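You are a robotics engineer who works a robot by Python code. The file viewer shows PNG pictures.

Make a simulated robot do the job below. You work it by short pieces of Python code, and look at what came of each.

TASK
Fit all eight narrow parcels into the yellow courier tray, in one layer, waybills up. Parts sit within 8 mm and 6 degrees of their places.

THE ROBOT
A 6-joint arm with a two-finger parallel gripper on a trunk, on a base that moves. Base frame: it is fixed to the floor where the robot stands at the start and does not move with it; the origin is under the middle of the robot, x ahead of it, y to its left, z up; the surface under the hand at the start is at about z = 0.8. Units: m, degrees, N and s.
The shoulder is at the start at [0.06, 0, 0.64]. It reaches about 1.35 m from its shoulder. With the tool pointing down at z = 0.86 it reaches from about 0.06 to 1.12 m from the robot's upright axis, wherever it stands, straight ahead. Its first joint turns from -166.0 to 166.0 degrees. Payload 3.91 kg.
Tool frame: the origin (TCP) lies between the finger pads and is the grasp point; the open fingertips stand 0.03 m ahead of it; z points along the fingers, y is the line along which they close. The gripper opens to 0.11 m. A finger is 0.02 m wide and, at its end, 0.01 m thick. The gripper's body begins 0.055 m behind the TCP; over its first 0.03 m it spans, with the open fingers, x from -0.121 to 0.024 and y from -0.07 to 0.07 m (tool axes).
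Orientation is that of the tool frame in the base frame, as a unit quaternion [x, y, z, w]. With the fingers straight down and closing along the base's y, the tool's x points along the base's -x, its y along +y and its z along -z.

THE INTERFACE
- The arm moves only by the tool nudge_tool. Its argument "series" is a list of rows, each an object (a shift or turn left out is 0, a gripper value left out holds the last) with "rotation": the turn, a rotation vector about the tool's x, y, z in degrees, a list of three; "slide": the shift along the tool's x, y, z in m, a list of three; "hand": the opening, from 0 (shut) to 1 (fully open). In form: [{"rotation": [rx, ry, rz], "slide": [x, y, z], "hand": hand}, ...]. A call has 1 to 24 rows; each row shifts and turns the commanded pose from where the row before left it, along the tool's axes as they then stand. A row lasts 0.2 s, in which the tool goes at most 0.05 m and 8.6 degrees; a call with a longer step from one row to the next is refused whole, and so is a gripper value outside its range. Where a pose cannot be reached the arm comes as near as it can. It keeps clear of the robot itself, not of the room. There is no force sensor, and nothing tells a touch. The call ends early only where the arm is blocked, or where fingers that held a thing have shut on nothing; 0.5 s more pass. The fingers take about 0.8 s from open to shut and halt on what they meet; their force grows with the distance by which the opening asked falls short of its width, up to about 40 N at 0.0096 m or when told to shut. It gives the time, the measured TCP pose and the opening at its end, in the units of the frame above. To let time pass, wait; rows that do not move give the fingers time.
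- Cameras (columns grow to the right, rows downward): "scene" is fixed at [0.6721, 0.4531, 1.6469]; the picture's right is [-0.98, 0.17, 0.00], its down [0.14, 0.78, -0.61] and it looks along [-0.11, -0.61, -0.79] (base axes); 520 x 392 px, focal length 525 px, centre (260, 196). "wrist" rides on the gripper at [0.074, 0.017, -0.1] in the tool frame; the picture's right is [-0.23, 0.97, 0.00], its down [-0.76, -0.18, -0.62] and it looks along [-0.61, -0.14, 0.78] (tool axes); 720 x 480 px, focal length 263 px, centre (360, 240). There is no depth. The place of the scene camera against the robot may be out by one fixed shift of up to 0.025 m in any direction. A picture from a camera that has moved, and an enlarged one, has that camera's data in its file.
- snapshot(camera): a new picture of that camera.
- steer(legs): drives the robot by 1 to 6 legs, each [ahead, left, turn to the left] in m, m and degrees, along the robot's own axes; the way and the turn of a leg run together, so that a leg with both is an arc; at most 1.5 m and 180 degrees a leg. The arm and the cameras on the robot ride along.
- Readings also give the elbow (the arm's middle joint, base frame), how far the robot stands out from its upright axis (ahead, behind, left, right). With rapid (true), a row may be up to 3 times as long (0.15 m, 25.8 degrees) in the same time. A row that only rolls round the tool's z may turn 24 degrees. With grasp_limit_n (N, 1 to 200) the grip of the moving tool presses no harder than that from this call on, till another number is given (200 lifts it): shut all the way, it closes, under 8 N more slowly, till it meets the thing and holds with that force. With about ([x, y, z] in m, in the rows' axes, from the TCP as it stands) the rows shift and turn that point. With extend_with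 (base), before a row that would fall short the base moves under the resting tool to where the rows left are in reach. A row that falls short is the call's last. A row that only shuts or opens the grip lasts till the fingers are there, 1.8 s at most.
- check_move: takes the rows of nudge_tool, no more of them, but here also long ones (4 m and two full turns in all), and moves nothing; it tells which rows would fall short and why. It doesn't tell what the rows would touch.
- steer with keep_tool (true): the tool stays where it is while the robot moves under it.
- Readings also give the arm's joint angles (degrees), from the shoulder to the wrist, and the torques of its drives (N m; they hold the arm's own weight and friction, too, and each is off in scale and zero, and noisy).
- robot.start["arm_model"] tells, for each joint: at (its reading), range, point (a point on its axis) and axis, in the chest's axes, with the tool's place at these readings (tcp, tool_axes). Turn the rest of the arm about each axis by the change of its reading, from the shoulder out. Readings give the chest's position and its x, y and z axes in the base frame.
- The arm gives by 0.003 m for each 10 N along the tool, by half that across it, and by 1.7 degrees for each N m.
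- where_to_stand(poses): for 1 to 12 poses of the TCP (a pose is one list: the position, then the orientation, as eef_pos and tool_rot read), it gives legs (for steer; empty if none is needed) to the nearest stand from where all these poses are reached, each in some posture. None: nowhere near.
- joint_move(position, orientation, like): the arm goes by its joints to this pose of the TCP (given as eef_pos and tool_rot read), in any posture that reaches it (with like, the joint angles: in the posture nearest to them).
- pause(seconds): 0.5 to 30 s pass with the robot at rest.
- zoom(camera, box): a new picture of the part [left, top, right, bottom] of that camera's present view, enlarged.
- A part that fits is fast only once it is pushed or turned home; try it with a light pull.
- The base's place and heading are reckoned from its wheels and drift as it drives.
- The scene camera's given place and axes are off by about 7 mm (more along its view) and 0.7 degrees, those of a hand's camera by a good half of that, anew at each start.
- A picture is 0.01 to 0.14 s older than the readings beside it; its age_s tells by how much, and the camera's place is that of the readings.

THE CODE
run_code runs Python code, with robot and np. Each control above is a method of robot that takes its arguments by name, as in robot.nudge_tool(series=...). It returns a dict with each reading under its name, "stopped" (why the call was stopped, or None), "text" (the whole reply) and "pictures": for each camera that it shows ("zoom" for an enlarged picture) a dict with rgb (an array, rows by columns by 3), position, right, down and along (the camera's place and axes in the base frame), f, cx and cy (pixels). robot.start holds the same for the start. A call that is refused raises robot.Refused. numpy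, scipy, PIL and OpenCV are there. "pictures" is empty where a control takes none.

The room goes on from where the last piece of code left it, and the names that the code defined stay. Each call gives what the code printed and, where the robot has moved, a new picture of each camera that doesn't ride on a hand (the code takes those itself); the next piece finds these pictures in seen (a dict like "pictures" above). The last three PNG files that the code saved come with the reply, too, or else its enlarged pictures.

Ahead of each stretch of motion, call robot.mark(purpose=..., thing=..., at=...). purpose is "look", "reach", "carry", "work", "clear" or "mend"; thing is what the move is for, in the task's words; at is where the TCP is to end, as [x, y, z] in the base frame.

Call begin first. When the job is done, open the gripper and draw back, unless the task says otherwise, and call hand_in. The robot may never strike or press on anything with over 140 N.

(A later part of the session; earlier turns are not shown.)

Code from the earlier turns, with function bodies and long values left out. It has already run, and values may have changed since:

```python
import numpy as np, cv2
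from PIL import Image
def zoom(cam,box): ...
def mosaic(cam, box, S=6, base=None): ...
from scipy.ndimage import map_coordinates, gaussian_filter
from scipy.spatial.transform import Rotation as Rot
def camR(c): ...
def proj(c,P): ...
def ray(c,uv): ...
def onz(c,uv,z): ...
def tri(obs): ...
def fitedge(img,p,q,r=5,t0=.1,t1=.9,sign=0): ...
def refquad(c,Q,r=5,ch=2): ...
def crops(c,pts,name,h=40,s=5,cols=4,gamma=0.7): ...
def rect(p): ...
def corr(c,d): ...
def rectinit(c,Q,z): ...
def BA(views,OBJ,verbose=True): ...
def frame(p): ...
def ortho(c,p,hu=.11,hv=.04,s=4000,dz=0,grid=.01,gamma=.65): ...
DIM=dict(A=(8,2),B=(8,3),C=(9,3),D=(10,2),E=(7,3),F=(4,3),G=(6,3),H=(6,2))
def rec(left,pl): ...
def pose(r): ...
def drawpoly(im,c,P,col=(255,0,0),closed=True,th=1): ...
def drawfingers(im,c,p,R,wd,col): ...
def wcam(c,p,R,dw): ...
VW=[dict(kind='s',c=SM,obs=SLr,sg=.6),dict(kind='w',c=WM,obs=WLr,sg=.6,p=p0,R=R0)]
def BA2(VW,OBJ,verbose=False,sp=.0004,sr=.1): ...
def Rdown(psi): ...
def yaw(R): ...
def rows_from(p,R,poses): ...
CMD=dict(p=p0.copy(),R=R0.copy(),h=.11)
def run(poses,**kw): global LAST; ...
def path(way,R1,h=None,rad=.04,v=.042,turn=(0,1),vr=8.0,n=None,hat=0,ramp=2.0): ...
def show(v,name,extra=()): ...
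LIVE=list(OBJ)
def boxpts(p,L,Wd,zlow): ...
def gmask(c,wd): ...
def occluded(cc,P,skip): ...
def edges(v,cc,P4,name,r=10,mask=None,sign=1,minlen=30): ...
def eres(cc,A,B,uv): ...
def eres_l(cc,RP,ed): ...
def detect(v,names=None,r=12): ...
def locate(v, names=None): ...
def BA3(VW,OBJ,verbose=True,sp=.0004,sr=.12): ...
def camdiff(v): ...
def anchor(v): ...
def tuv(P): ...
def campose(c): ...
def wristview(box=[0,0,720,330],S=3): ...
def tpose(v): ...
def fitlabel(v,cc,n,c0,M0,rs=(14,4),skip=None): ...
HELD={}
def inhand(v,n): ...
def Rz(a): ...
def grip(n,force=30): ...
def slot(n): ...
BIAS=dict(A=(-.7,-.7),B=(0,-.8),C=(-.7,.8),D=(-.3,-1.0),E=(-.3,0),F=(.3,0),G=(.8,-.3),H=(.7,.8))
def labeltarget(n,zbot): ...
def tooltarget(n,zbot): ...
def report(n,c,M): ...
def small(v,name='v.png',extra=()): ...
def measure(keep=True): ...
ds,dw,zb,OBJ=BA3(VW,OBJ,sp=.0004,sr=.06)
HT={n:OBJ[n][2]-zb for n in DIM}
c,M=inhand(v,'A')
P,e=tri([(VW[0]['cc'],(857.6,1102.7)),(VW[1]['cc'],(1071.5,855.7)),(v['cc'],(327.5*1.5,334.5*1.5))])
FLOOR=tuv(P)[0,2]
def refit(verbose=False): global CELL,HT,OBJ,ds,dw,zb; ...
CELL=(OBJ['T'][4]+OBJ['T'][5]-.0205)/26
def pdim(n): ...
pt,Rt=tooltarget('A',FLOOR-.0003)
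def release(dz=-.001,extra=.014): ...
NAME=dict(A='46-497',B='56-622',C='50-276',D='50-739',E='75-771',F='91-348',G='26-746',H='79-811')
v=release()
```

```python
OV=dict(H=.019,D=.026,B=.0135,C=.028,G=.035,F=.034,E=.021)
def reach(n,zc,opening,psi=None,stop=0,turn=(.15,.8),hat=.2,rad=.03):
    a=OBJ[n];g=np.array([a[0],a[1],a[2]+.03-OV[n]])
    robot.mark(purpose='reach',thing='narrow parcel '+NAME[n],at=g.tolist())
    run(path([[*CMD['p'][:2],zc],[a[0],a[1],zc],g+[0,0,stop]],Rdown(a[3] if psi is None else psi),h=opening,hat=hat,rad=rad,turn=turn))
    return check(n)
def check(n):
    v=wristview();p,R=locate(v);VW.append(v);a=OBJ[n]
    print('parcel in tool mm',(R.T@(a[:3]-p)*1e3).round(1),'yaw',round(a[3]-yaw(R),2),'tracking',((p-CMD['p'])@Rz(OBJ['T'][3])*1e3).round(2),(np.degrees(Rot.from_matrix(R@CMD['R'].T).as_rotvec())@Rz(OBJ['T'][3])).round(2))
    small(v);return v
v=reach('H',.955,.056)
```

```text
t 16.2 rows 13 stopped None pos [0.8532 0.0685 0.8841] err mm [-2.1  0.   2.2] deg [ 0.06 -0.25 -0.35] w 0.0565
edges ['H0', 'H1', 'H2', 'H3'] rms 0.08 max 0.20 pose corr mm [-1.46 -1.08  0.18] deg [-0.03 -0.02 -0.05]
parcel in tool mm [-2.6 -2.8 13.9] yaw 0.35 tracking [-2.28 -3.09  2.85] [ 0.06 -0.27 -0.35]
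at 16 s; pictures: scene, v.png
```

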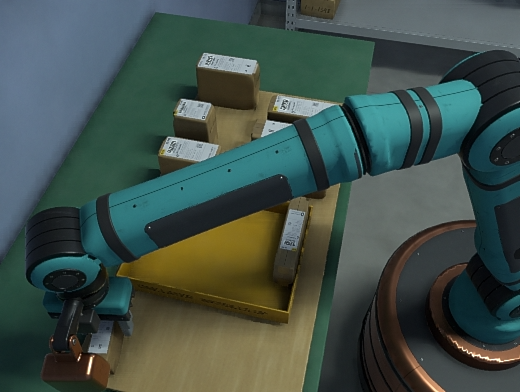

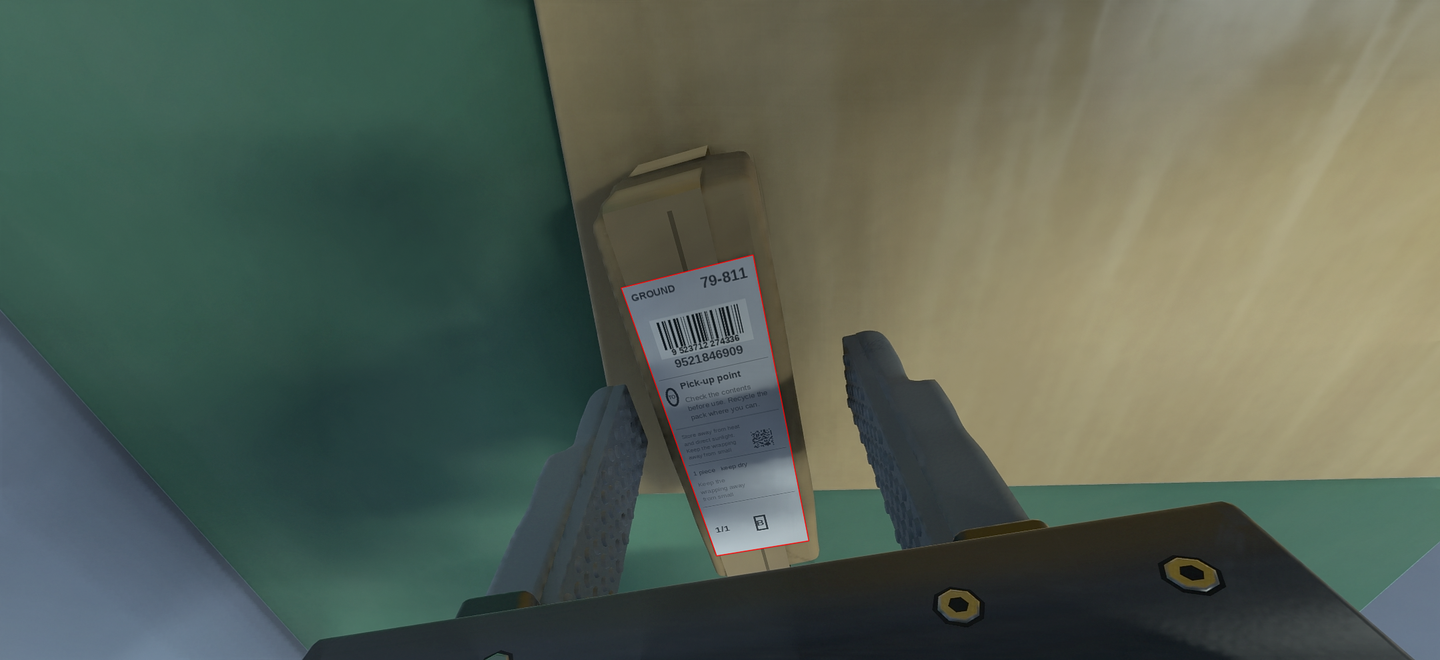

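```python
RT=Rz(OBJ['T'][3])
def blend(v,kp=.5,kr=.3):
    p,R=tpose(v);CMD['p']=CMD['p']+kp*(p-CMD['p']);CMD['R']=Rot.from_rotvec(kr*Rot.from_matrix(R@CMD['R'].T).as_rotvec()).as_matrix()@CMD['R']
refit(True);print(OBJ['H'])
CMD['R']=Rot.from_rotvec(RT@np.radians([.02,-.25,-.05])).as_matrix()@CMD['R'];blend(v,.8,0)
def grip(n,force=30,psi=None,adjust=0):
    a=OBJ[n];ps=[]
    if adjust: ps=path([[a[0],a[1],a[2]+.03-OV[n]]],Rdown(a[3] if psi is None else psi),n=adjust,ramp=1)
    q=ps[-1] if ps else (CMD['p'],CMD['R'])
    r=run(ps+[(q[0],q[1],0.)],grasp_limit_n=force)
    LIVE.remove(n);v=wristview();p,R=locate(v)
    HELD.update(n=n,c=R.T@(OBJ[n][:3]-p),M=R.T@Rz(OBJ[n][3]));HELD['c'][1]=0
    c,M=inhand(v,n);print('was',OBJ[n][:4],'tracking',((p-CMD['p'])@RT*1e3).round(2),(np.degrees(Rot.from_matrix(R@CMD['R'].T).as_rotvec())@RT).round(2))
    small(v,extra=[c+rect([0,0,0,0,*OBJ[n][4:]])@M.T]);return v
v=grip('H',adjust=1)
```

```text
0 s 84 rms 0.28 max 0.82 
1 w 60 rms 0.34 max 1.69 [-0.29 -0.42  0.56 -0.04 -0.03 -0.03]
2 w 26 rms 0.14 max 0.38 [ 0.28  0.7  -0.12  0.02  0.05 -0.  ]
3 w 16 rms 0.07 max 0.12 [ 0.04 -0.26  0.05  0.02  0.01 -0.01]
4 w 8 rms 0.09 max 0.19 [-0.01 -0.3   0.    0.01  0.01 -0.01]
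5 w 14 rms 0.39 max 1.28 [-0.19  0.01 -0.41  0.01  0.02 -0.01]
6 w 8 rms 0.17 max 0.30 [ 0.26  0.19  0.01  0.02 -0.02 -0.  ]
7 w 18 rms 0.10 max 0.32 [ 0.25  0.61 -0.07  0.01  0.01  0.13]
8 w 8 rms 0.07 max 0.18 [-0.38 -0.24  0.07  0.   -0.   -0.01]
T [  0.6608  -0.0689   0.8516 -23.8385   0.2941   0.2185] cell 0.018925452712349987 zb 0.8103205333609566
[ 0.8565  0.0697  0.8707 78.0738  0.0827  0.028 ]
t 17.5 rows 2 stopped None pos [0.8558 0.0706 0.8826] err mm [-0.7  0.9  0.9] deg [-0.07  0.09  0.16] w 0.0349
label H edges [0, 1, 2, 3] max 0.03
in hand mm [-0.8 -0.1 12.5] world [0.8562 0.0703 0.8704] yaw,pitch,roll [78.06  0.05  0.17]
was [ 0.8565  0.0697  0.8707 78.0738] tracking [-0.46 -0.38  1.29] [-0.15  0.15 -0.08]
at 18 s; pictures: scene, v.png
```

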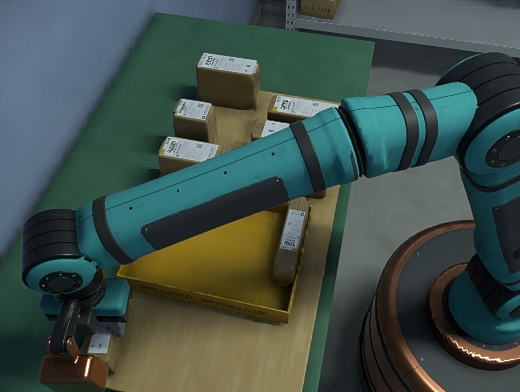

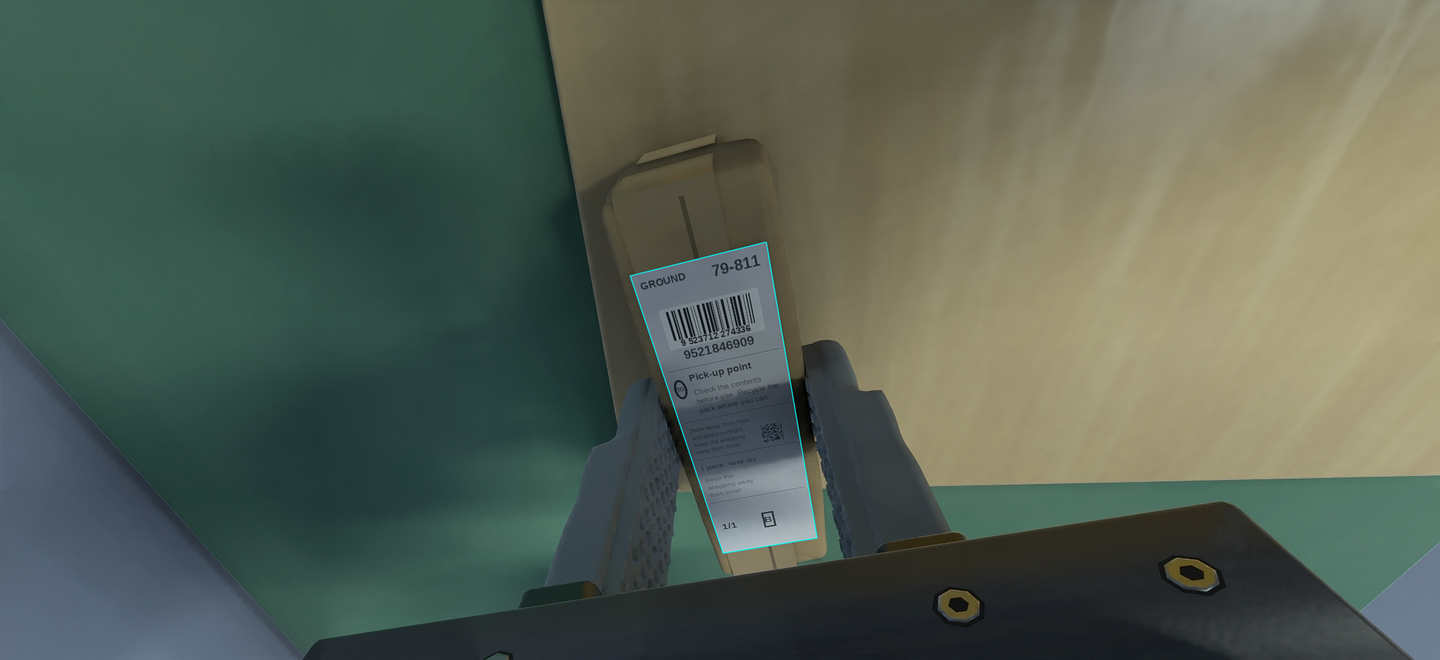

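```python
def carry(zclear,zhover,turn=(.2,.88),rad=.035,**kw):
    n=HELD['n'];pt,Rt=tooltarget(n,zhover-OBJ['T'][2]);zc=CMD['p'][2]+zclear-zb
    robot.mark(purpose='carry',thing='narrow parcel '+NAME[n],at=tooltarget(n,FLOOR)[0].tolist())
    run(path([[*CMD['p'][:2],zc],[*pt[:2],zc],pt],Rt,rad=rad,turn=turn,**kw))
    return measure()
FLOOR=zb+.0041-OBJ['T'][2];BIAS['H']=(.9,1.0)
blend(v,.3,.2)
v=carry(.885,.859,turn=(.15,.9),rad=.03)
```

```text
t 21.4 rows 16 stopped None pos [ 0.7735 -0.0237  0.9313] err mm [-0.2  0.8 -0.6] deg [0.34 0.1  0.12] w 0.0349
edges ['G0', 'G2', 'G3', 'R0', 'R1', 'R2', 'R3', 'T3'] rms 0.82 max 2.90 pose corr mm [ 0.04 -1.21 -0.48] deg [ 0.02  0.18 -0.1 ]
label H edges [0, 1, 2, 3] max 0.04
in hand mm [-0.8 -0.1 12.5] world [ 0.774  -0.0246  0.9192] yaw,pitch,roll [-23.87   0.29   0.06]
top off (u,v,z) mm [-0.47  0.12 44.46] bottom off [-0.78  0.18 44.46] rot [ 0.06  0.29 -0.03]
tracking (u,v,z) mm [-0.4   0.11 -0.12] [ 0.03  0.28 -0.03] torques [-1.11, -55.98, 0.68, -26.35, 0.08, -0.51, 0.07] joints [2.0, 11.6, 0.0, 90.6, 0.3, 77.6, 21.8]
at 21 s; pictures: scene, v.png
```

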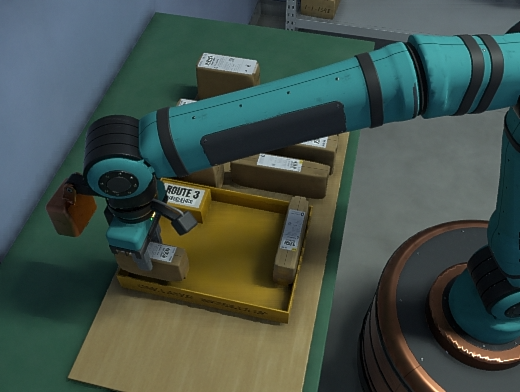

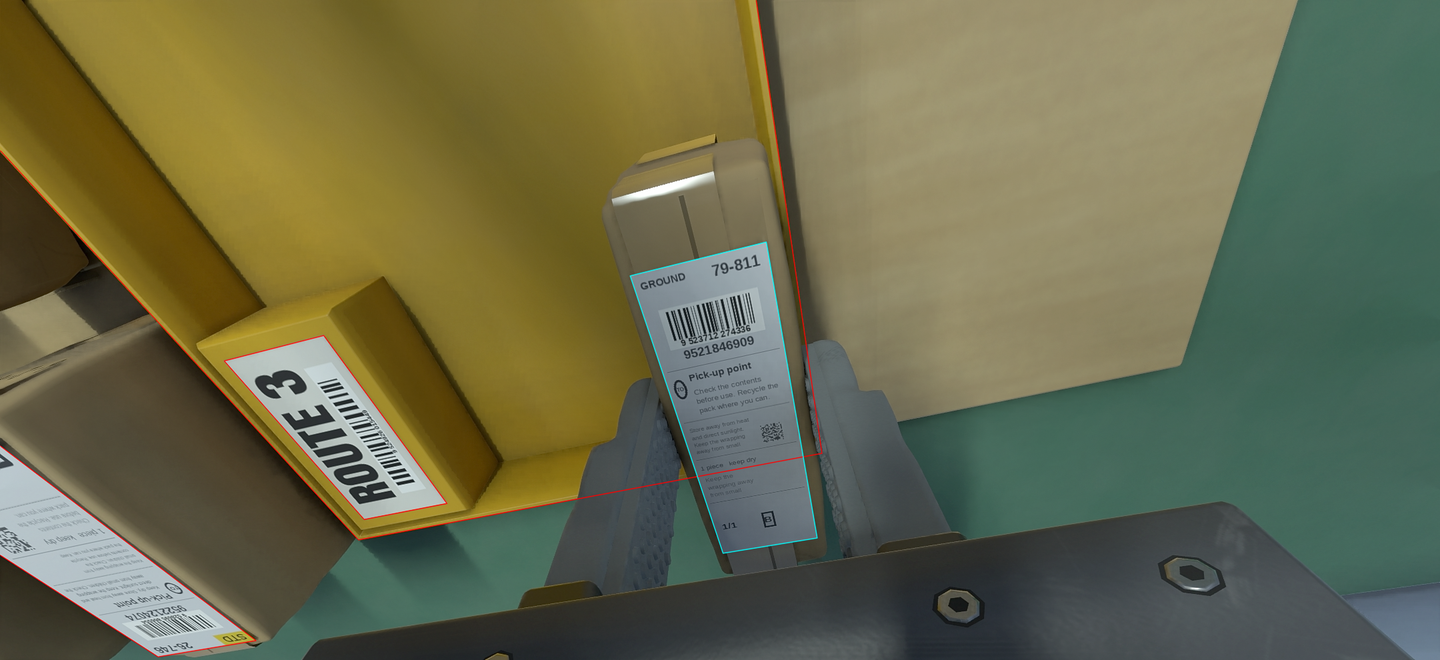

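```python
refit(True)
RP={n:rect(OBJ[n]) for n in OBJ}
print([(n+str(i),round(e,1)) for (n,i,_),e in zip(v['ed'],eres_l(v['cc'],RP,v['ed']).tolist())])
c,M=inhand(v,'H');report('H',c,M);print(OBJ['G'],OBJ['R'],tuv(OBJ['R'][:3]))
Image.fromarray(ortho(v['cc'],OBJ['T'],.16,.125,5000)[:,700:]).save('t1.png')
```

```text
0 s 84 rms 0.28 max 0.97 
1 w 60 rms 0.36 max 1.87 [-0.33 -0.33  0.79 -0.04 -0.04 -0.03]
2 w 26 rms 0.14 max 0.34 [ 0.36  0.74 -0.06  0.02  0.04 -0.  ]
3 w 16 rms 0.07 max 0.14 [ 0.12 -0.21  0.02  0.02  0.   -0.01]
4 w 8 rms 0.09 max 0.20 [ 0.06 -0.27  0.02  0.01  0.   -0.02]
5 w 14 rms 0.42 max 1.24 [-0.31  0.05 -0.31  0.02  0.   -0.01]
6 w 8 rms 0.18 max 0.35 [ 0.17  0.2   0.03  0.02 -0.03  0.  ]
7 w 18 rms 0.11 max 0.35 [ 0.13  0.64 -0.03  0.01 -0.    0.13]
8 w 8 rms 0.07 max 0.15 [-0.05 -0.09  0.05  0.   -0.   -0.01]
9 w 16 rms 0.69 max 2.53 [-0.19 -0.36 -0.25  0.02  0.03 -0.  ]
T [  0.6613  -0.0687   0.8513 -23.7843   0.2947   0.2187] cell 0.018957632694938543 zb 0.809939499462648
[('G0', -0.1), ('G0', 0.1), ('G2', -0.2), ('G2', 0.0), ('G3', -0.0), ('G3', -0.1), ('R0', -0.1), ('R0', -0.1), ('R1', -0.2), ('R1', -0.5), ('R2', -0.0), ('R2', -0.2), ('R3', 0.4), ('R3', 0.2), ('T3', -1.4), ('T3', -2.5)]
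label H edges [0, 1, 2, 3] max 0.02
in hand mm [-1.2 -0.3 12.9] world [ 0.7741 -0.0241  0.9191] yaw,pitch,roll [-23.73   0.15   0.11]
top off (u,v,z) mm [-0.98 -0.04 44.57] bottom off [-1.14  0.08 44.57] rot [0.11 0.15 0.05]
[  0.6909  -0.2388   0.9063 -23.4013   0.1001   0.0473] [  0.718   -0.1775   0.8521 -23.7387   0.0801   0.0421] [[ 0.0958 -0.0767  0.0007]]
at 21 s; pictures: t1.png
```

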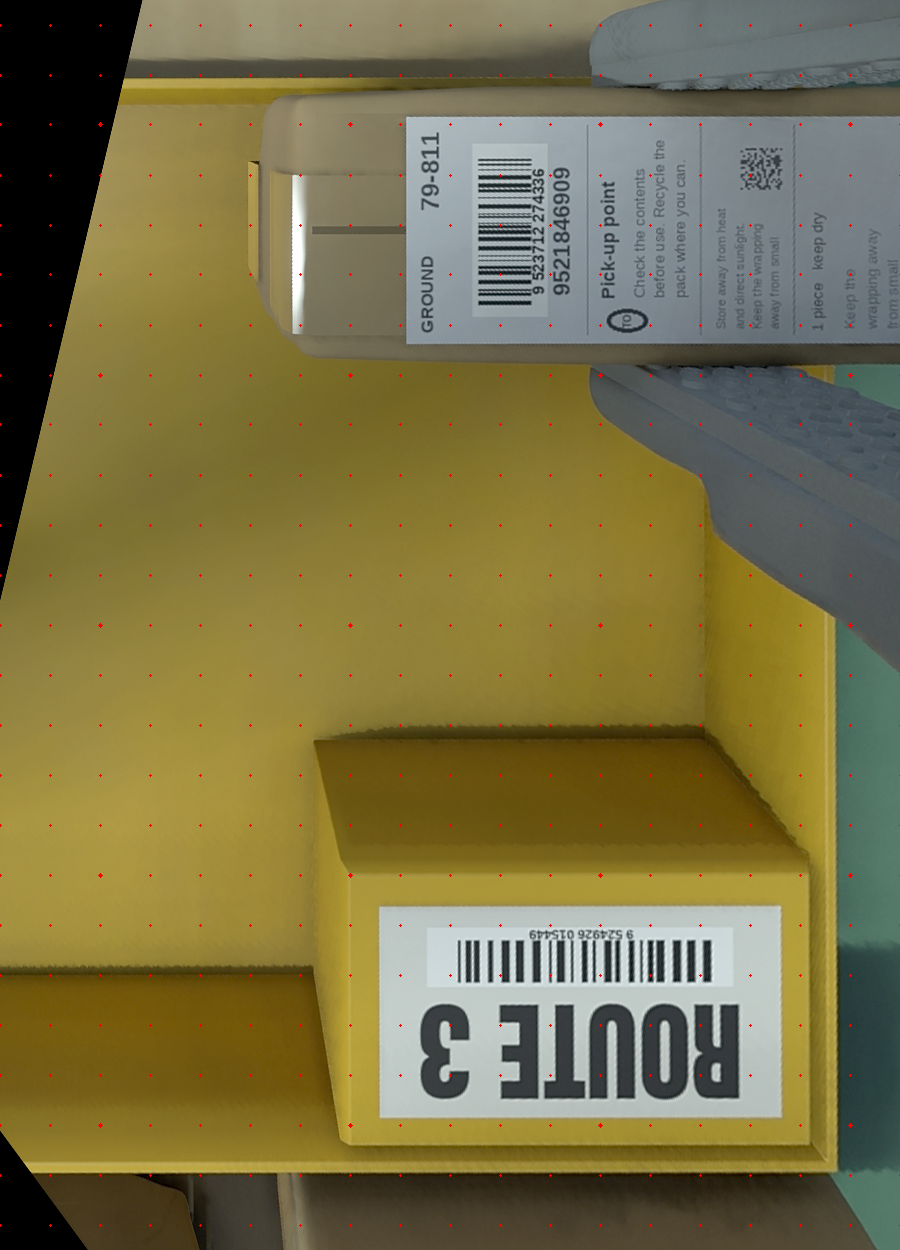

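```python
def heldmask(v):
    m=v['mask'].copy();n=HELD.get('n')
    if n and n not in LIVE and n+'2' not in LIVE:
        cc=wcam(v['c'],np.zeros(3),np.eye(3),dw);L,Wd=pdim(n)
        P=HELD['c']+boxpts([0,0,0,0],L,Wd,-HT[n])@HELD['M'].T
        cv2.fillConvexPoly(m,cv2.convexHull(proj(cc,P).astype(np.int32)),1)
    return m
def tedges(v,cc,r,mask):
    if 'y' not in v:
        a=v['c']['rgb'].astype(np.float32);v['y']=gaussian_filter(a[...,2]-.8*a[...,0],.8)
    return edges(dict(c=v['c'],b=v['y']),cc,rect(OBJ['T']),'T',r,mask,-1)
def detect(v,names=None,r=12):
    cc=v.get('cc') or (wcam(v['c'],v['p'],v['R'],dw) if v['kind']=='w' else corr(v['c'],ds))
    if 'mask' not in v: v['mask']=gmask(v['c'],LAST['width']) if v['kind']=='w' else None
    m=heldmask(v) if v['kind']=='w' else None
    v['ed']=sum([tedges(v,cc,5,m) if n=='T' else edges(v,cc,rect(OBJ[n]),n,r,m) for n in (names or LIVE)],[])
    return sorted(set(n+str(i) for n,i,_ in v['ed']))
for i in (5,6,7,9):
    x=VW[i];x['ed']=[e for e in x['ed'] if e[0]!='T']+tedges(x,x['cc'],5,heldmask(x));print(i,sorted(set(n+str(j) for n,j,_ in x['ed'])))
refit(True)
c,M=inhand(v,'H');report('H',c,M)
```

```text
5 ['R0', 'R1', 'R2', 'R3', 'T0', 'T1', 'T3']
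6 ['R1', 'R2', 'T0', 'T3']
7 ['A20', 'A21', 'A22', 'A23', 'R1', 'R2', 'T0', 'T3']
9 ['G0', 'G2', 'G3', 'R0', 'R1', 'R2', 'R3', 'T0', 'T2', 'T3']
0 s 84 rms 0.26 max 0.88 
1 w 60 rms 0.34 max 1.78 [-0.24 -0.44  0.88 -0.03 -0.03 -0.02]
2 w 26 rms 0.12 max 0.30 [ 0.33  0.73 -0.05  0.01  0.04  0.01]
3 w 16 rms 0.06 max 0.14 [ 0.07 -0.19  0.03  0.01 -0.   -0.  ]
4 w 8 rms 0.07 max 0.13 [ 0.03 -0.24 -0.01  0.   -0.   -0.01]
5 w 14 rms 0.13 max 0.33 [-0.2  -0.03 -0.47  0.01  0.01  0.  ]
6 w 8 rms 0.12 max 0.25 [ 0.15  0.24  0.03  0.02 -0.03 -0.02]
7 w 16 rms 0.07 max 0.18 [ 0.12  0.73 -0.01  0.    0.01  0.09]
8 w 8 rms 0.07 max 0.13 [-0.15 -0.07  0.02  0.   -0.   -0.01]
9 w 20 rms 0.17 max 0.55 [-0.11 -0.32 -0.13  0.01  0.01 -0.03]
T [  0.6612  -0.0685   0.8516 -23.761    0.2945   0.2187] cell 0.01894899578394304 zb 0.8102427856022415
label H edges [0, 1, 2, 3] max 0.02
in hand mm [-1.2 -0.3 12.8] world [ 0.7742 -0.0241  0.9193] yaw,pitch,roll [-23.75   0.14   0.16]
top off (u,v,z) mm [-0.63 -0.13 44.76] bottom off [-0.77  0.04 44.76] rot [0.16 0.14 0.01]
at 21 s; pictures: none, as the robot has not moved
```

```python
FLOOR=zb+.0041-OBJ['T'][2];RT=Rz(OBJ['T'][3])
def lower(v,zbot=None,kp=.6,kr=.3,speed=.014):
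    blend(v,kp,kr);pt,Rt=tooltarget(HELD['n'],FLOOR-.0008 if zbot is None else zbot-OBJ['T'][2])
    run(path([[*pt[:2],CMD['p'][2]-.003],pt],Rt,v=speed,turn=(0,.1),rad=.002))
    return measure()
v=lower(v)
```

```text
t 23.0 rows 6 stopped None pos [ 0.7739 -0.0228  0.8871] err mm [0.  0.6 0.7] deg [0.16 0.03 0.11] w 0.0349
edges ['R0', 'R1', 'R2', 'R3', 'T0', 'T2', 'T3'] rms 0.10 max 0.16 pose corr mm [ 0.83 -0.32  0.36] deg [-0.05 -0.06 -0.01]
label H edges [0, 1, 2, 3] max 0.01
in hand mm [-1.2 -0.3 12.8] world [ 0.7755 -0.0235  0.8745] yaw,pitch,roll [-23.76   0.17   0.17]
top off (u,v,z) mm [0.34 0.99 0.05] bottom off [0.16 1.17 0.05] rot [ 0.17  0.17 -0.  ]
tracking (u,v,z) mm [0.38 0.95 0.85] [ 0.17  0.17 -0.  ] torques [-0.79, -56.85, 0.84, -25.09, 0.08, -0.53, 0.11] joints [1.9, 12.5, 0.0, 94.3, 0.3, 73.1, 21.8]
at 23 s; pictures: scene, v.png
```

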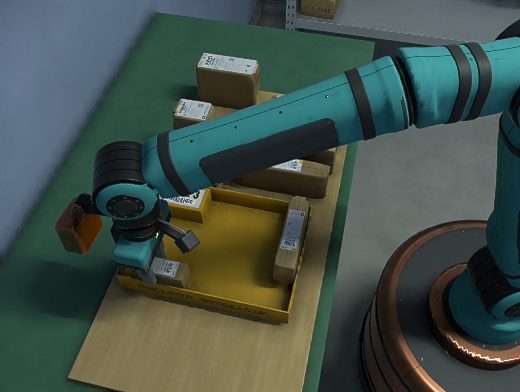

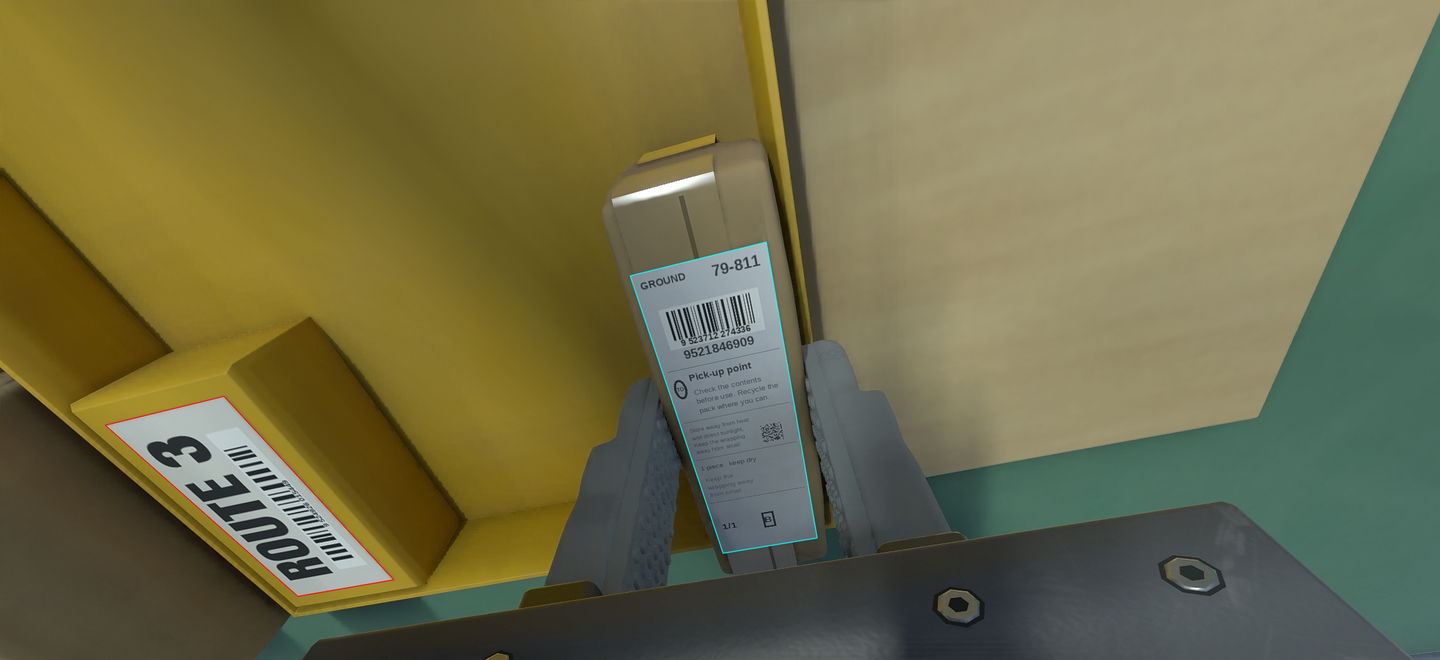

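```python
v=release(dz=0)
blend(v,.3,.3)
v=reach('D',.965,.048,stop=.042)
```

```text
t 23.6 rows 1 stopped None pos [ 0.7737 -0.0227  0.8867] err mm [-0.2  0.7  0.3] deg [0.16 0.03 0.11] w 0.0491
edges ['R0', 'R1', 'R2', 'R3', 'T0', 'T2', 'T3'] rms 0.09 max 0.16 pose corr mm [ 0.86 -0.32  0.32] deg [-0.06 -0.06 -0.01]
label H edges [0, 1, 2, 3] max 0.05
in hand mm [-1.2 -0.3 12.6] world [ 0.7754 -0.0233  0.8742] yaw,pitch,roll [-23.72  -0.03   0.08]
top off (u,v,z) mm [ 0.17  1.04 -0.18] bottom off [ 0.2   1.13 -0.18] rot [ 0.08 -0.03  0.04]
t 27.0 rows 12 stopped None pos [ 0.5258 -0.2003  0.9263] err mm [-0.9 -2.1 -1.9] deg [ 0.31 -0.18 -0.04] w 0.0491
edges ['A20', 'A21', 'B0', 'B1', 'B2', 'B3', 'C0', 'C1', 'C2', 'D0', 'D1', 'D2', 'D3', 'H20', 'H22'] rms 0.25 max 0.51 pose corr mm [0.35 0.16 1.22] deg [ 0.    0.1  -0.02]
parcel in tool mm [-0.   1.  45.1] yaw 0.14 tracking [ 0.12 -1.12 -0.94] [ 0.18  0.19 -0.15]
at 27 s; pictures: scene, v.png
```

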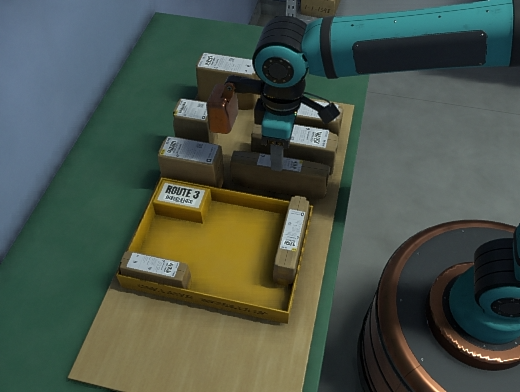

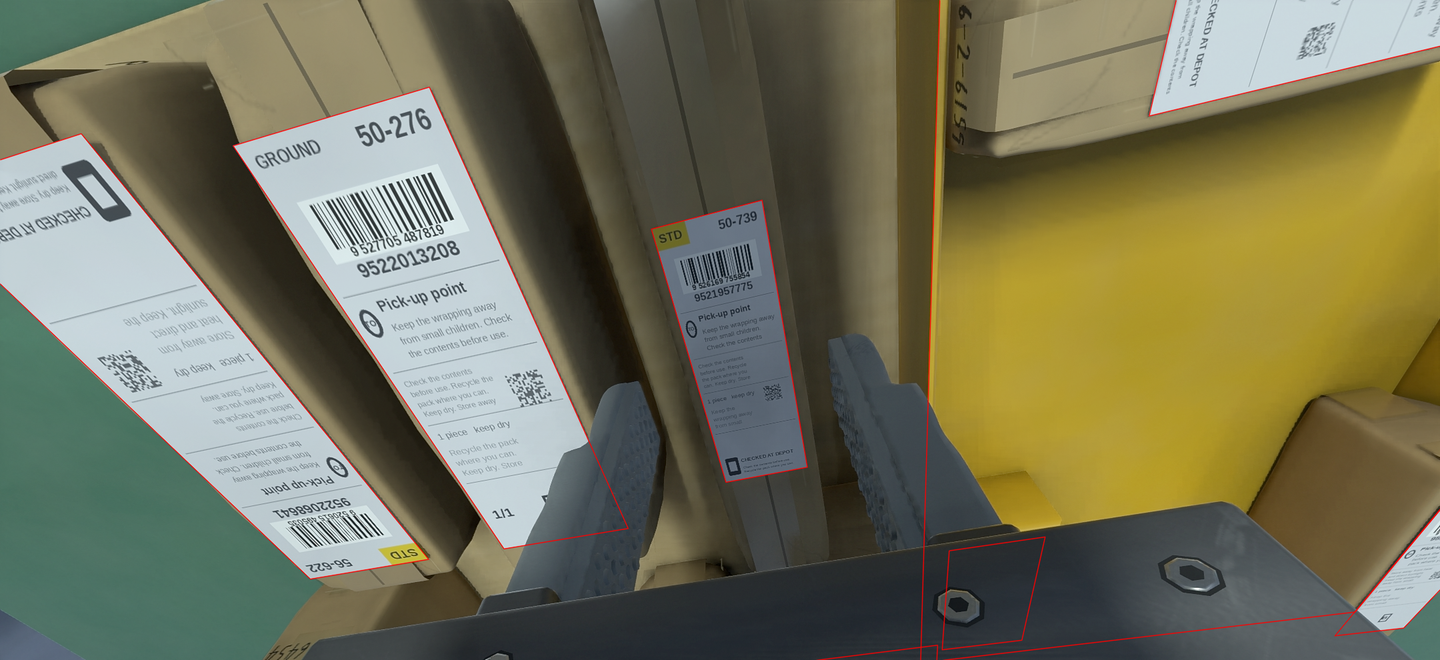

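```python
refit();blend(v,.1,.3)
v=grip('D',adjust=3)
def uvz(n): return (tuv(OBJ[n][:3])[0]*1e3).round(1),round(OBJ[n][3]-OBJ['T'][3],2)
def extent(n):
    L,Wd=pdim(n[0]);P=tuv(rect([*OBJ[n][:4],L,Wd]))*1e3;return n,'u',P[:,0].min().round(1),P[:,0].max().round(1),'v',P[:,1].min().round(1),P[:,1].max().round(1),'z',P[0,2].round(1),'yaw',round(OBJ[n][3]-OBJ['T'][3],2)
for n in ('A2','H2'): print(*extent(n))
print('inner',(OBJ['T'][4:]/2-.004)*1e3, [(n,slot(n)[0]*1e3,np.array(pdim(n))*500) for n in 'DB'])
```

```text
T [  0.661   -0.0682   0.8515 -23.7025   0.2943   0.2186] cell 0.018940721110802174 zb 0.8102693478789469
t 28.9 rows 4 stopped None pos [ 0.5282 -0.1967  0.886 ] err mm [ 1.5  1.3 -0.1] deg [-0.09  0.13 -0.06] w 0.0356
edges ['A20', 'A21', 'B0', 'B2', 'C0', 'C1', 'C2'] rms 0.07 max 0.13 pose corr mm [-0.05 -0.55  0.29] deg [0.05 0.09 0.03]
label D edges [0, 1, 2] max 0.01
in hand mm [ 0.6 -0.1  4. ] world [ 0.5273 -0.1965  0.8822] yaw,pitch,roll [-22.59  -0.05  -0.34]
was [  0.5267  -0.198    0.8821 -22.6729] tracking [0.5  1.64 0.04] [-0.3   0.16 -0.15]
A2 u -142.2 -106.4 v -105.0 44.3 z 28.5 yaw 90.09
H2 u 30.6 142.0 v 69.4 105.1 z 22.7 yaw 0.05
inner [143.1713 105.3081] [('D', array([ -9.4704, -28.4111]), array([93.5536, 17.7907])), ('B', array([-28.4111, -75.7629]), array([74.6129, 27.2611]))]
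at 29 s; pictures: scene, v.png
```

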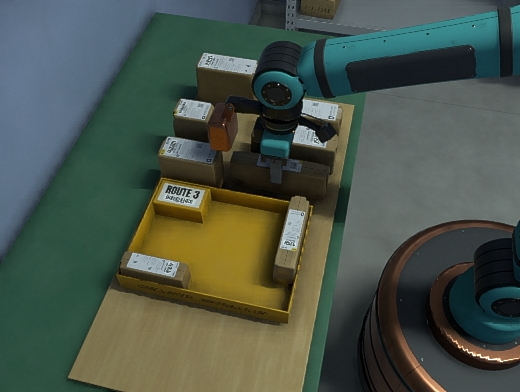

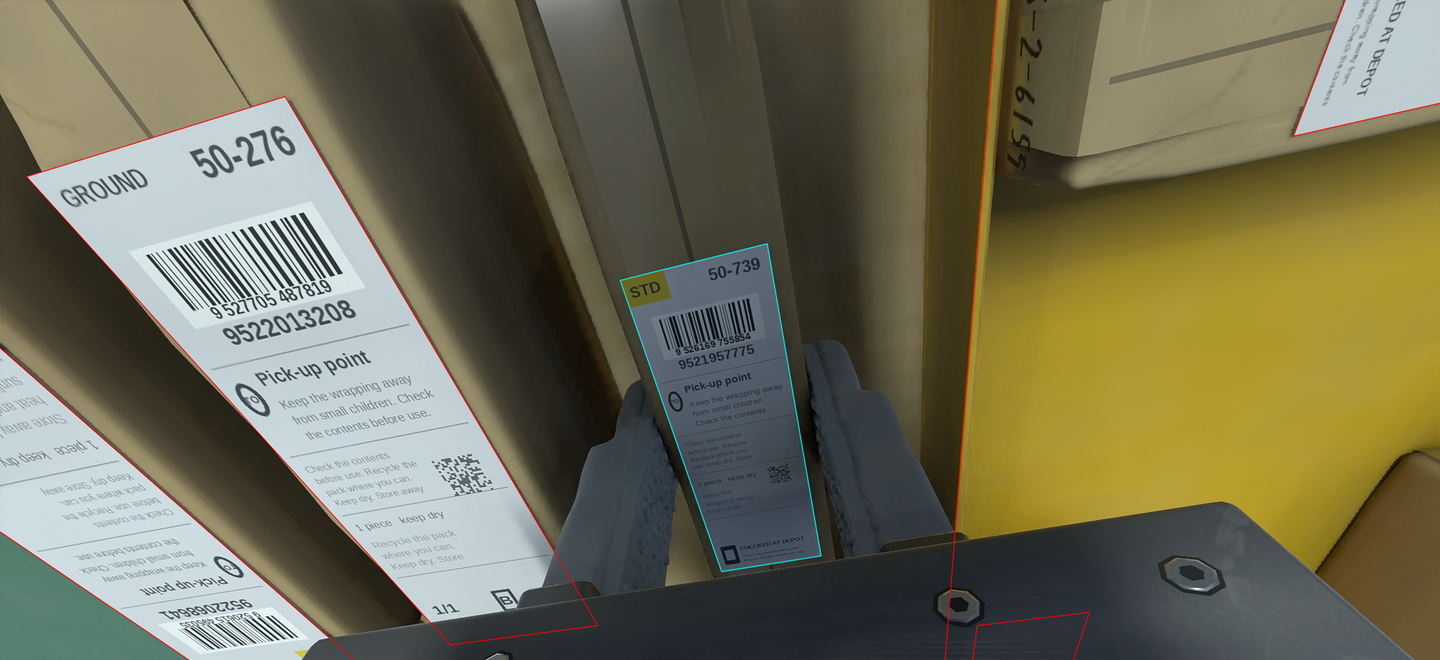

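```python
BIAS['D']=(-1.1,.3)
def carry(zclear,zhover,turn=(.2,.88),rad=.035,tail=(.006,.002,0),**kw):
    n=HELD['n'];pt,Rt=tooltarget(n,zhover-OBJ['T'][2]);zc=CMD['p'][2]+zclear-zb
    robot.mark(purpose='carry',thing='narrow parcel '+NAME[n],at=tooltarget(n,FLOOR)[0].tolist())
    run(path([[*CMD['p'][:2],zc],[*pt[:2],zc],pt+[0,0,tail[0]]],Rt,rad=rad,turn=turn,**kw)+[(pt+[0,0,t],Rt,None) for t in tail[1:]])
    return measure()
blend(v,.25,.25)
v=carry(.927,.886,rad=.03)
```

```text
t 31.6 rows 11 stopped None pos [ 0.6414 -0.0897  0.9614] err mm [ 0.8  0.2 -0.4] deg [ 0.37 -0.06  0.28] w 0.0356
edges ['C0', 'C2', 'C3', 'E2', 'G1', 'H20', 'H21', 'H22', 'R3', 'T0', 'T2'] rms 0.18 max 0.40 pose corr mm [-0.    0.09 -0.12] deg [0.13 0.04 0.12]
label D edges [0, 1, 2] max 0.00
in hand mm [ 0.6 -0.1  4. ] world [ 0.6404 -0.0898  0.9571] yaw,pitch,roll [-23.6    0.19   0.34]
top off (u,v,z) mm [ 0.42  0.07 70.99] bottom off [ 0.18  0.49 70.99] rot [0.34 0.19 0.11]
tracking (u,v,z) mm [ 0.42  0.05 -0.72] [0.3  0.16 0.11] torques [0.12, -38.48, 0.65, -26.55, 0.13, -0.53, 0.06] joints [9.0, -0.6, 0.0, 102.3, 0.5, 78.4, 14.6]
at 32 s; pictures: scene, v.png
```

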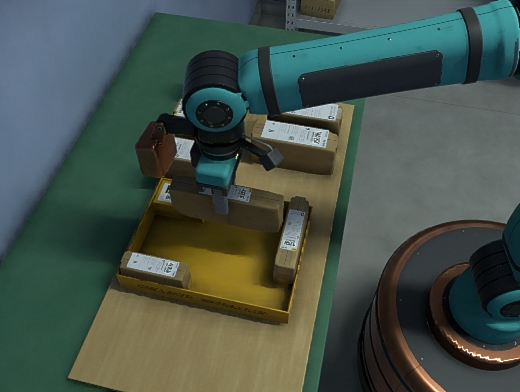

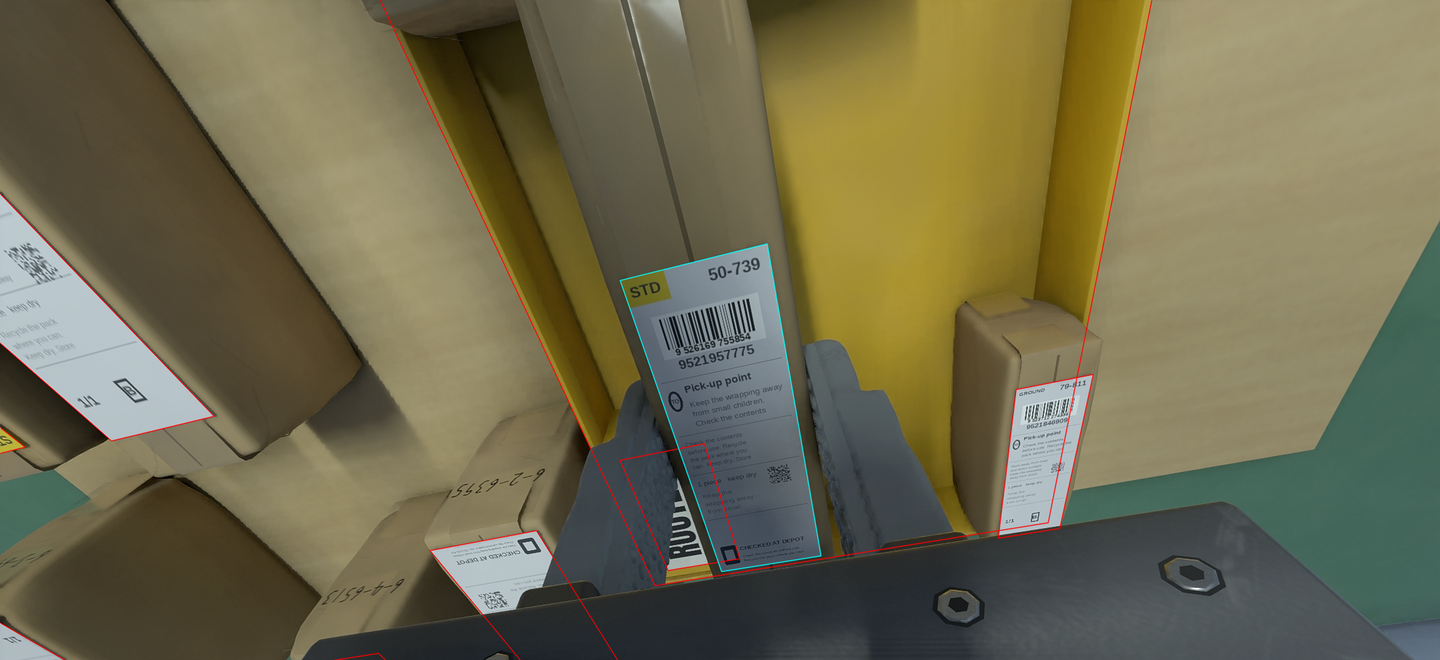

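```python
v=lower(v,zbot=zb+.0045,kp=.3,kr=.1,speed=.018)
```

```text
t 33.2 rows 6 stopped None pos [ 0.6395 -0.0888  0.8901] err mm [-1.   1.1 -0.5] deg [ 0.41 -0.04  0.28] w 0.0356
edges ['T0', 'T2'] rms 0.04 max 0.05 pose corr mm [-0.2  -0.49  0.1 ] deg [-0.07  0.06 -0.07]
label D edges [0, 1, 2] max 0.00
in hand mm [ 0.6 -0.1  4. ] world [ 0.6385 -0.0894  0.8867] yaw,pitch,roll [-23.67   0.17   0.38]
top off (u,v,z) mm [-1.45 -0.37  0.6 ] bottom off [-1.67  0.1   0.6 ] rot [0.38 0.17 0.03]
tracking (u,v,z) mm [-1.44 -0.4   0.09] [0.34 0.2  0.03] torques [0.34, -38.7, 0.7, -26.07, 0.07, -0.52, 0.06] joints [9.0, 0.4, 0.0, 108.6, 0.5, 71.0, 14.6]
at 33 s; pictures: scene, v.png
```

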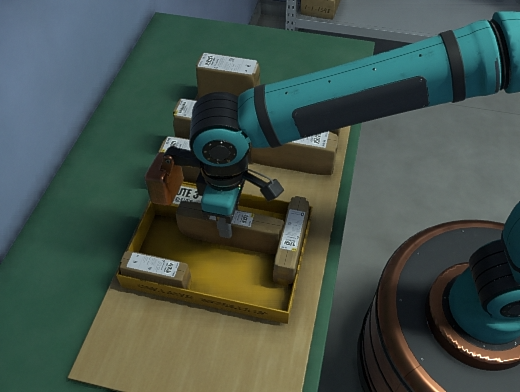

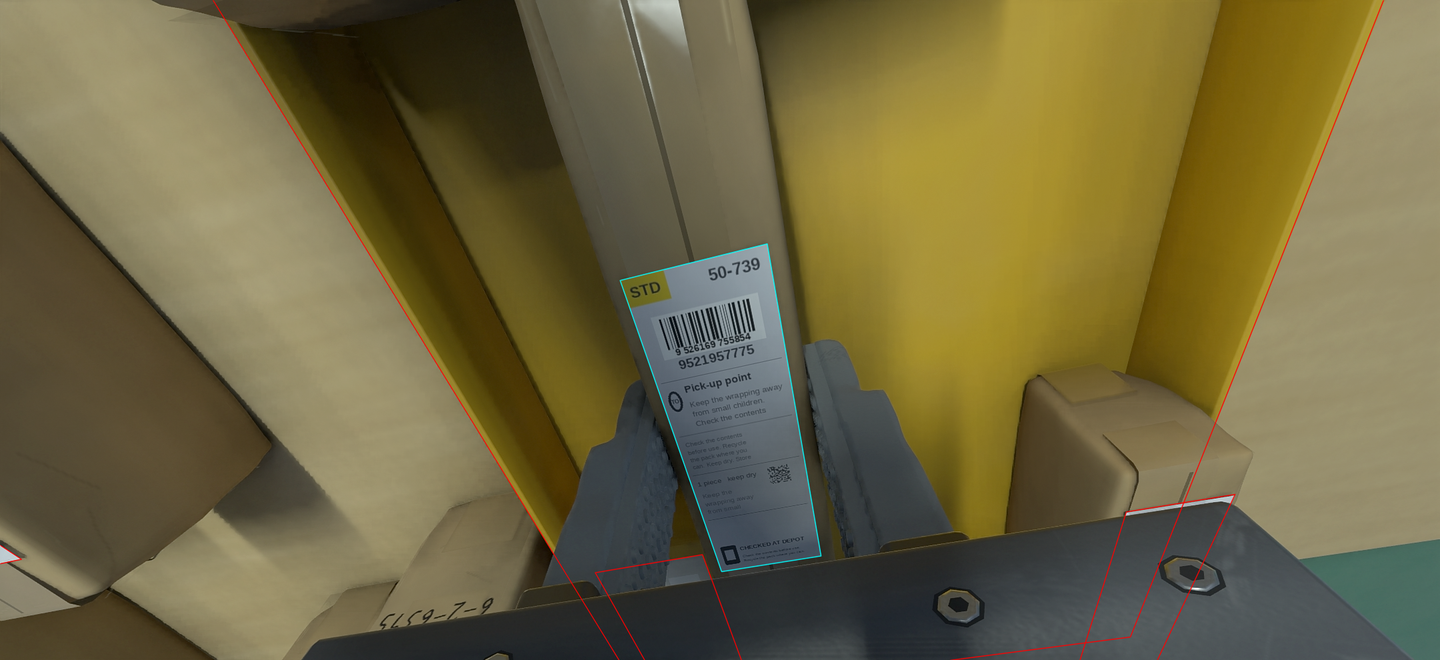

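```python
v=release(dz=-.0008)
blend(v,.2,.1)
def reach(n,zc,opening,psi=None,stop=0,turn=(.15,.8),hat=.2,rad=.03,tail=(.005,.0015,0)):
    a=OBJ[n];g=np.array([a[0],a[1],a[2]+.03-OV[n]]);R=Rdown(a[3] if psi is None else psi)
    robot.mark(purpose='reach',thing='narrow parcel '+NAME[n],at=g.tolist())
    run(path([[*CMD['p'][:2],zc],[a[0],a[1],zc],g+[0,0,stop+tail[0]]],R,h=opening,hat=hat,rad=rad,turn=turn)+[(g+[0,0,stop+t],R,None) for t in tail[1:]])
    return check(n)
o,u_,v_=frame(OBJ['B']);print('C from B',(OBJ['C'][:3]-o)@v_)
v=reach('B',.968,.0595,stop=.019)
```

```text
t 34.1 rows 2 stopped None pos [ 0.6401 -0.0898  0.8887] err mm [-0.4  0.1 -1.1] deg [-0.15  0.08  0.16] w 0.0497
edges ['R1', 'T0', 'T2'] rms 0.05 max 0.08 pose corr mm [ 0.08  0.63 -0.4 ] deg [ 0.08 -0.05  0.09]
label D edges [0, 1, 2] max 0.01
in hand mm [ 0.8 -1.   2.6] world [ 0.6389 -0.0898  0.886 ] yaw,pitch,roll [-23.5   -0.04   0.15]
top off (u,v,z) mm [-0.98 -0.55 -0.08] bottom off [-0.93 -0.36 -0.08] rot [ 0.15 -0.04  0.21]
C from B 0.0688115145056792
t 37.2 rows 14 stopped None pos [ 0.4502 -0.3195  0.9321] err mm [ 1.1 -0.3 -1.4] deg [-0.07 -0.34  0.08] w 0.0597
edges ['B0', 'B1', 'B2', 'B3', 'C0', 'C1', 'C2', 'R1', 'R2'] rms 0.07 max 0.18 pose corr mm [ 0.24  0.75 -0.02] deg [-0.03 -0.03 -0.03]
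parcel in tool mm [ 1.2 -0.8 34.4] yaw -0.06 tracking [ 0.99  0.82 -1.05] [-0.04 -0.29  0.06]
at 37 s; pictures: scene, v.png
```

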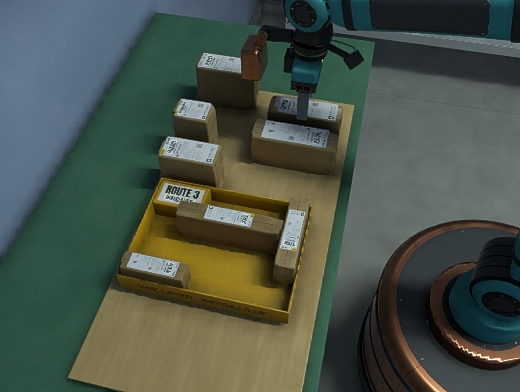

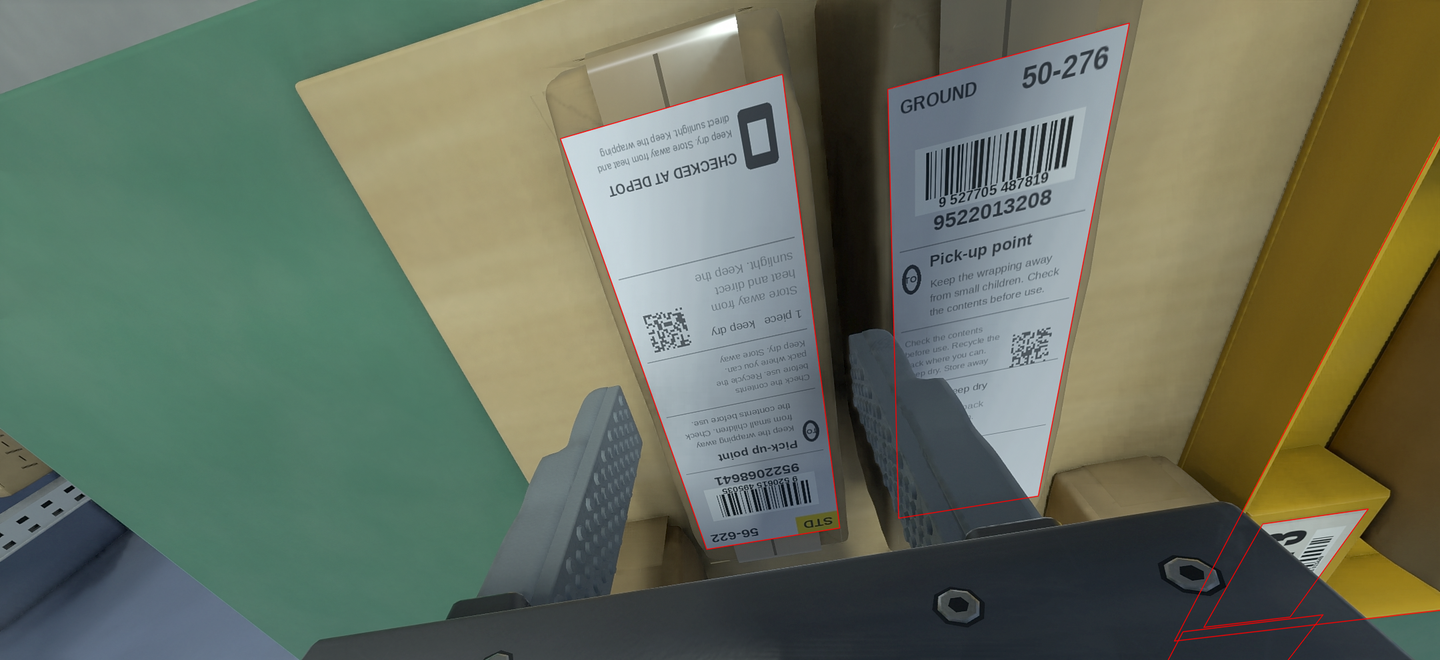

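```python
z_=CMD['p'][2];blend(v,.8,.2);CMD['p'][2]=z_-.0004;a=OBJ['B']
run(path([[a[0],a[1],CMD['p'][2]-.003],[a[0],a[1],a[2]+.03-OV['B']]],Rdown(a[3]),n=3,ramp=1,rad=.002))
v=check('B')
```

```text
t 38.3 rows 3 stopped None pos [ 0.4482 -0.32    0.9124] err mm [-0.9 -0.8 -2.1] deg [-0.07 -0.34  0.08] w 0.0597
edges ['B0', 'B1', 'B2', 'C0', 'C1', 'C2', 'R1', 'R2'] rms 0.08 max 0.17 pose corr mm [ 0.21 -0.53  0.96] deg [-0.06 -0.02  0.02]
parcel in tool mm [-0.5  0.7 15.8] yaw -0.06 tracking [-0.52 -0.72 -0.7 ] [-0.02 -0.26  0.06]
at 38 s; pictures: scene, v.png
```

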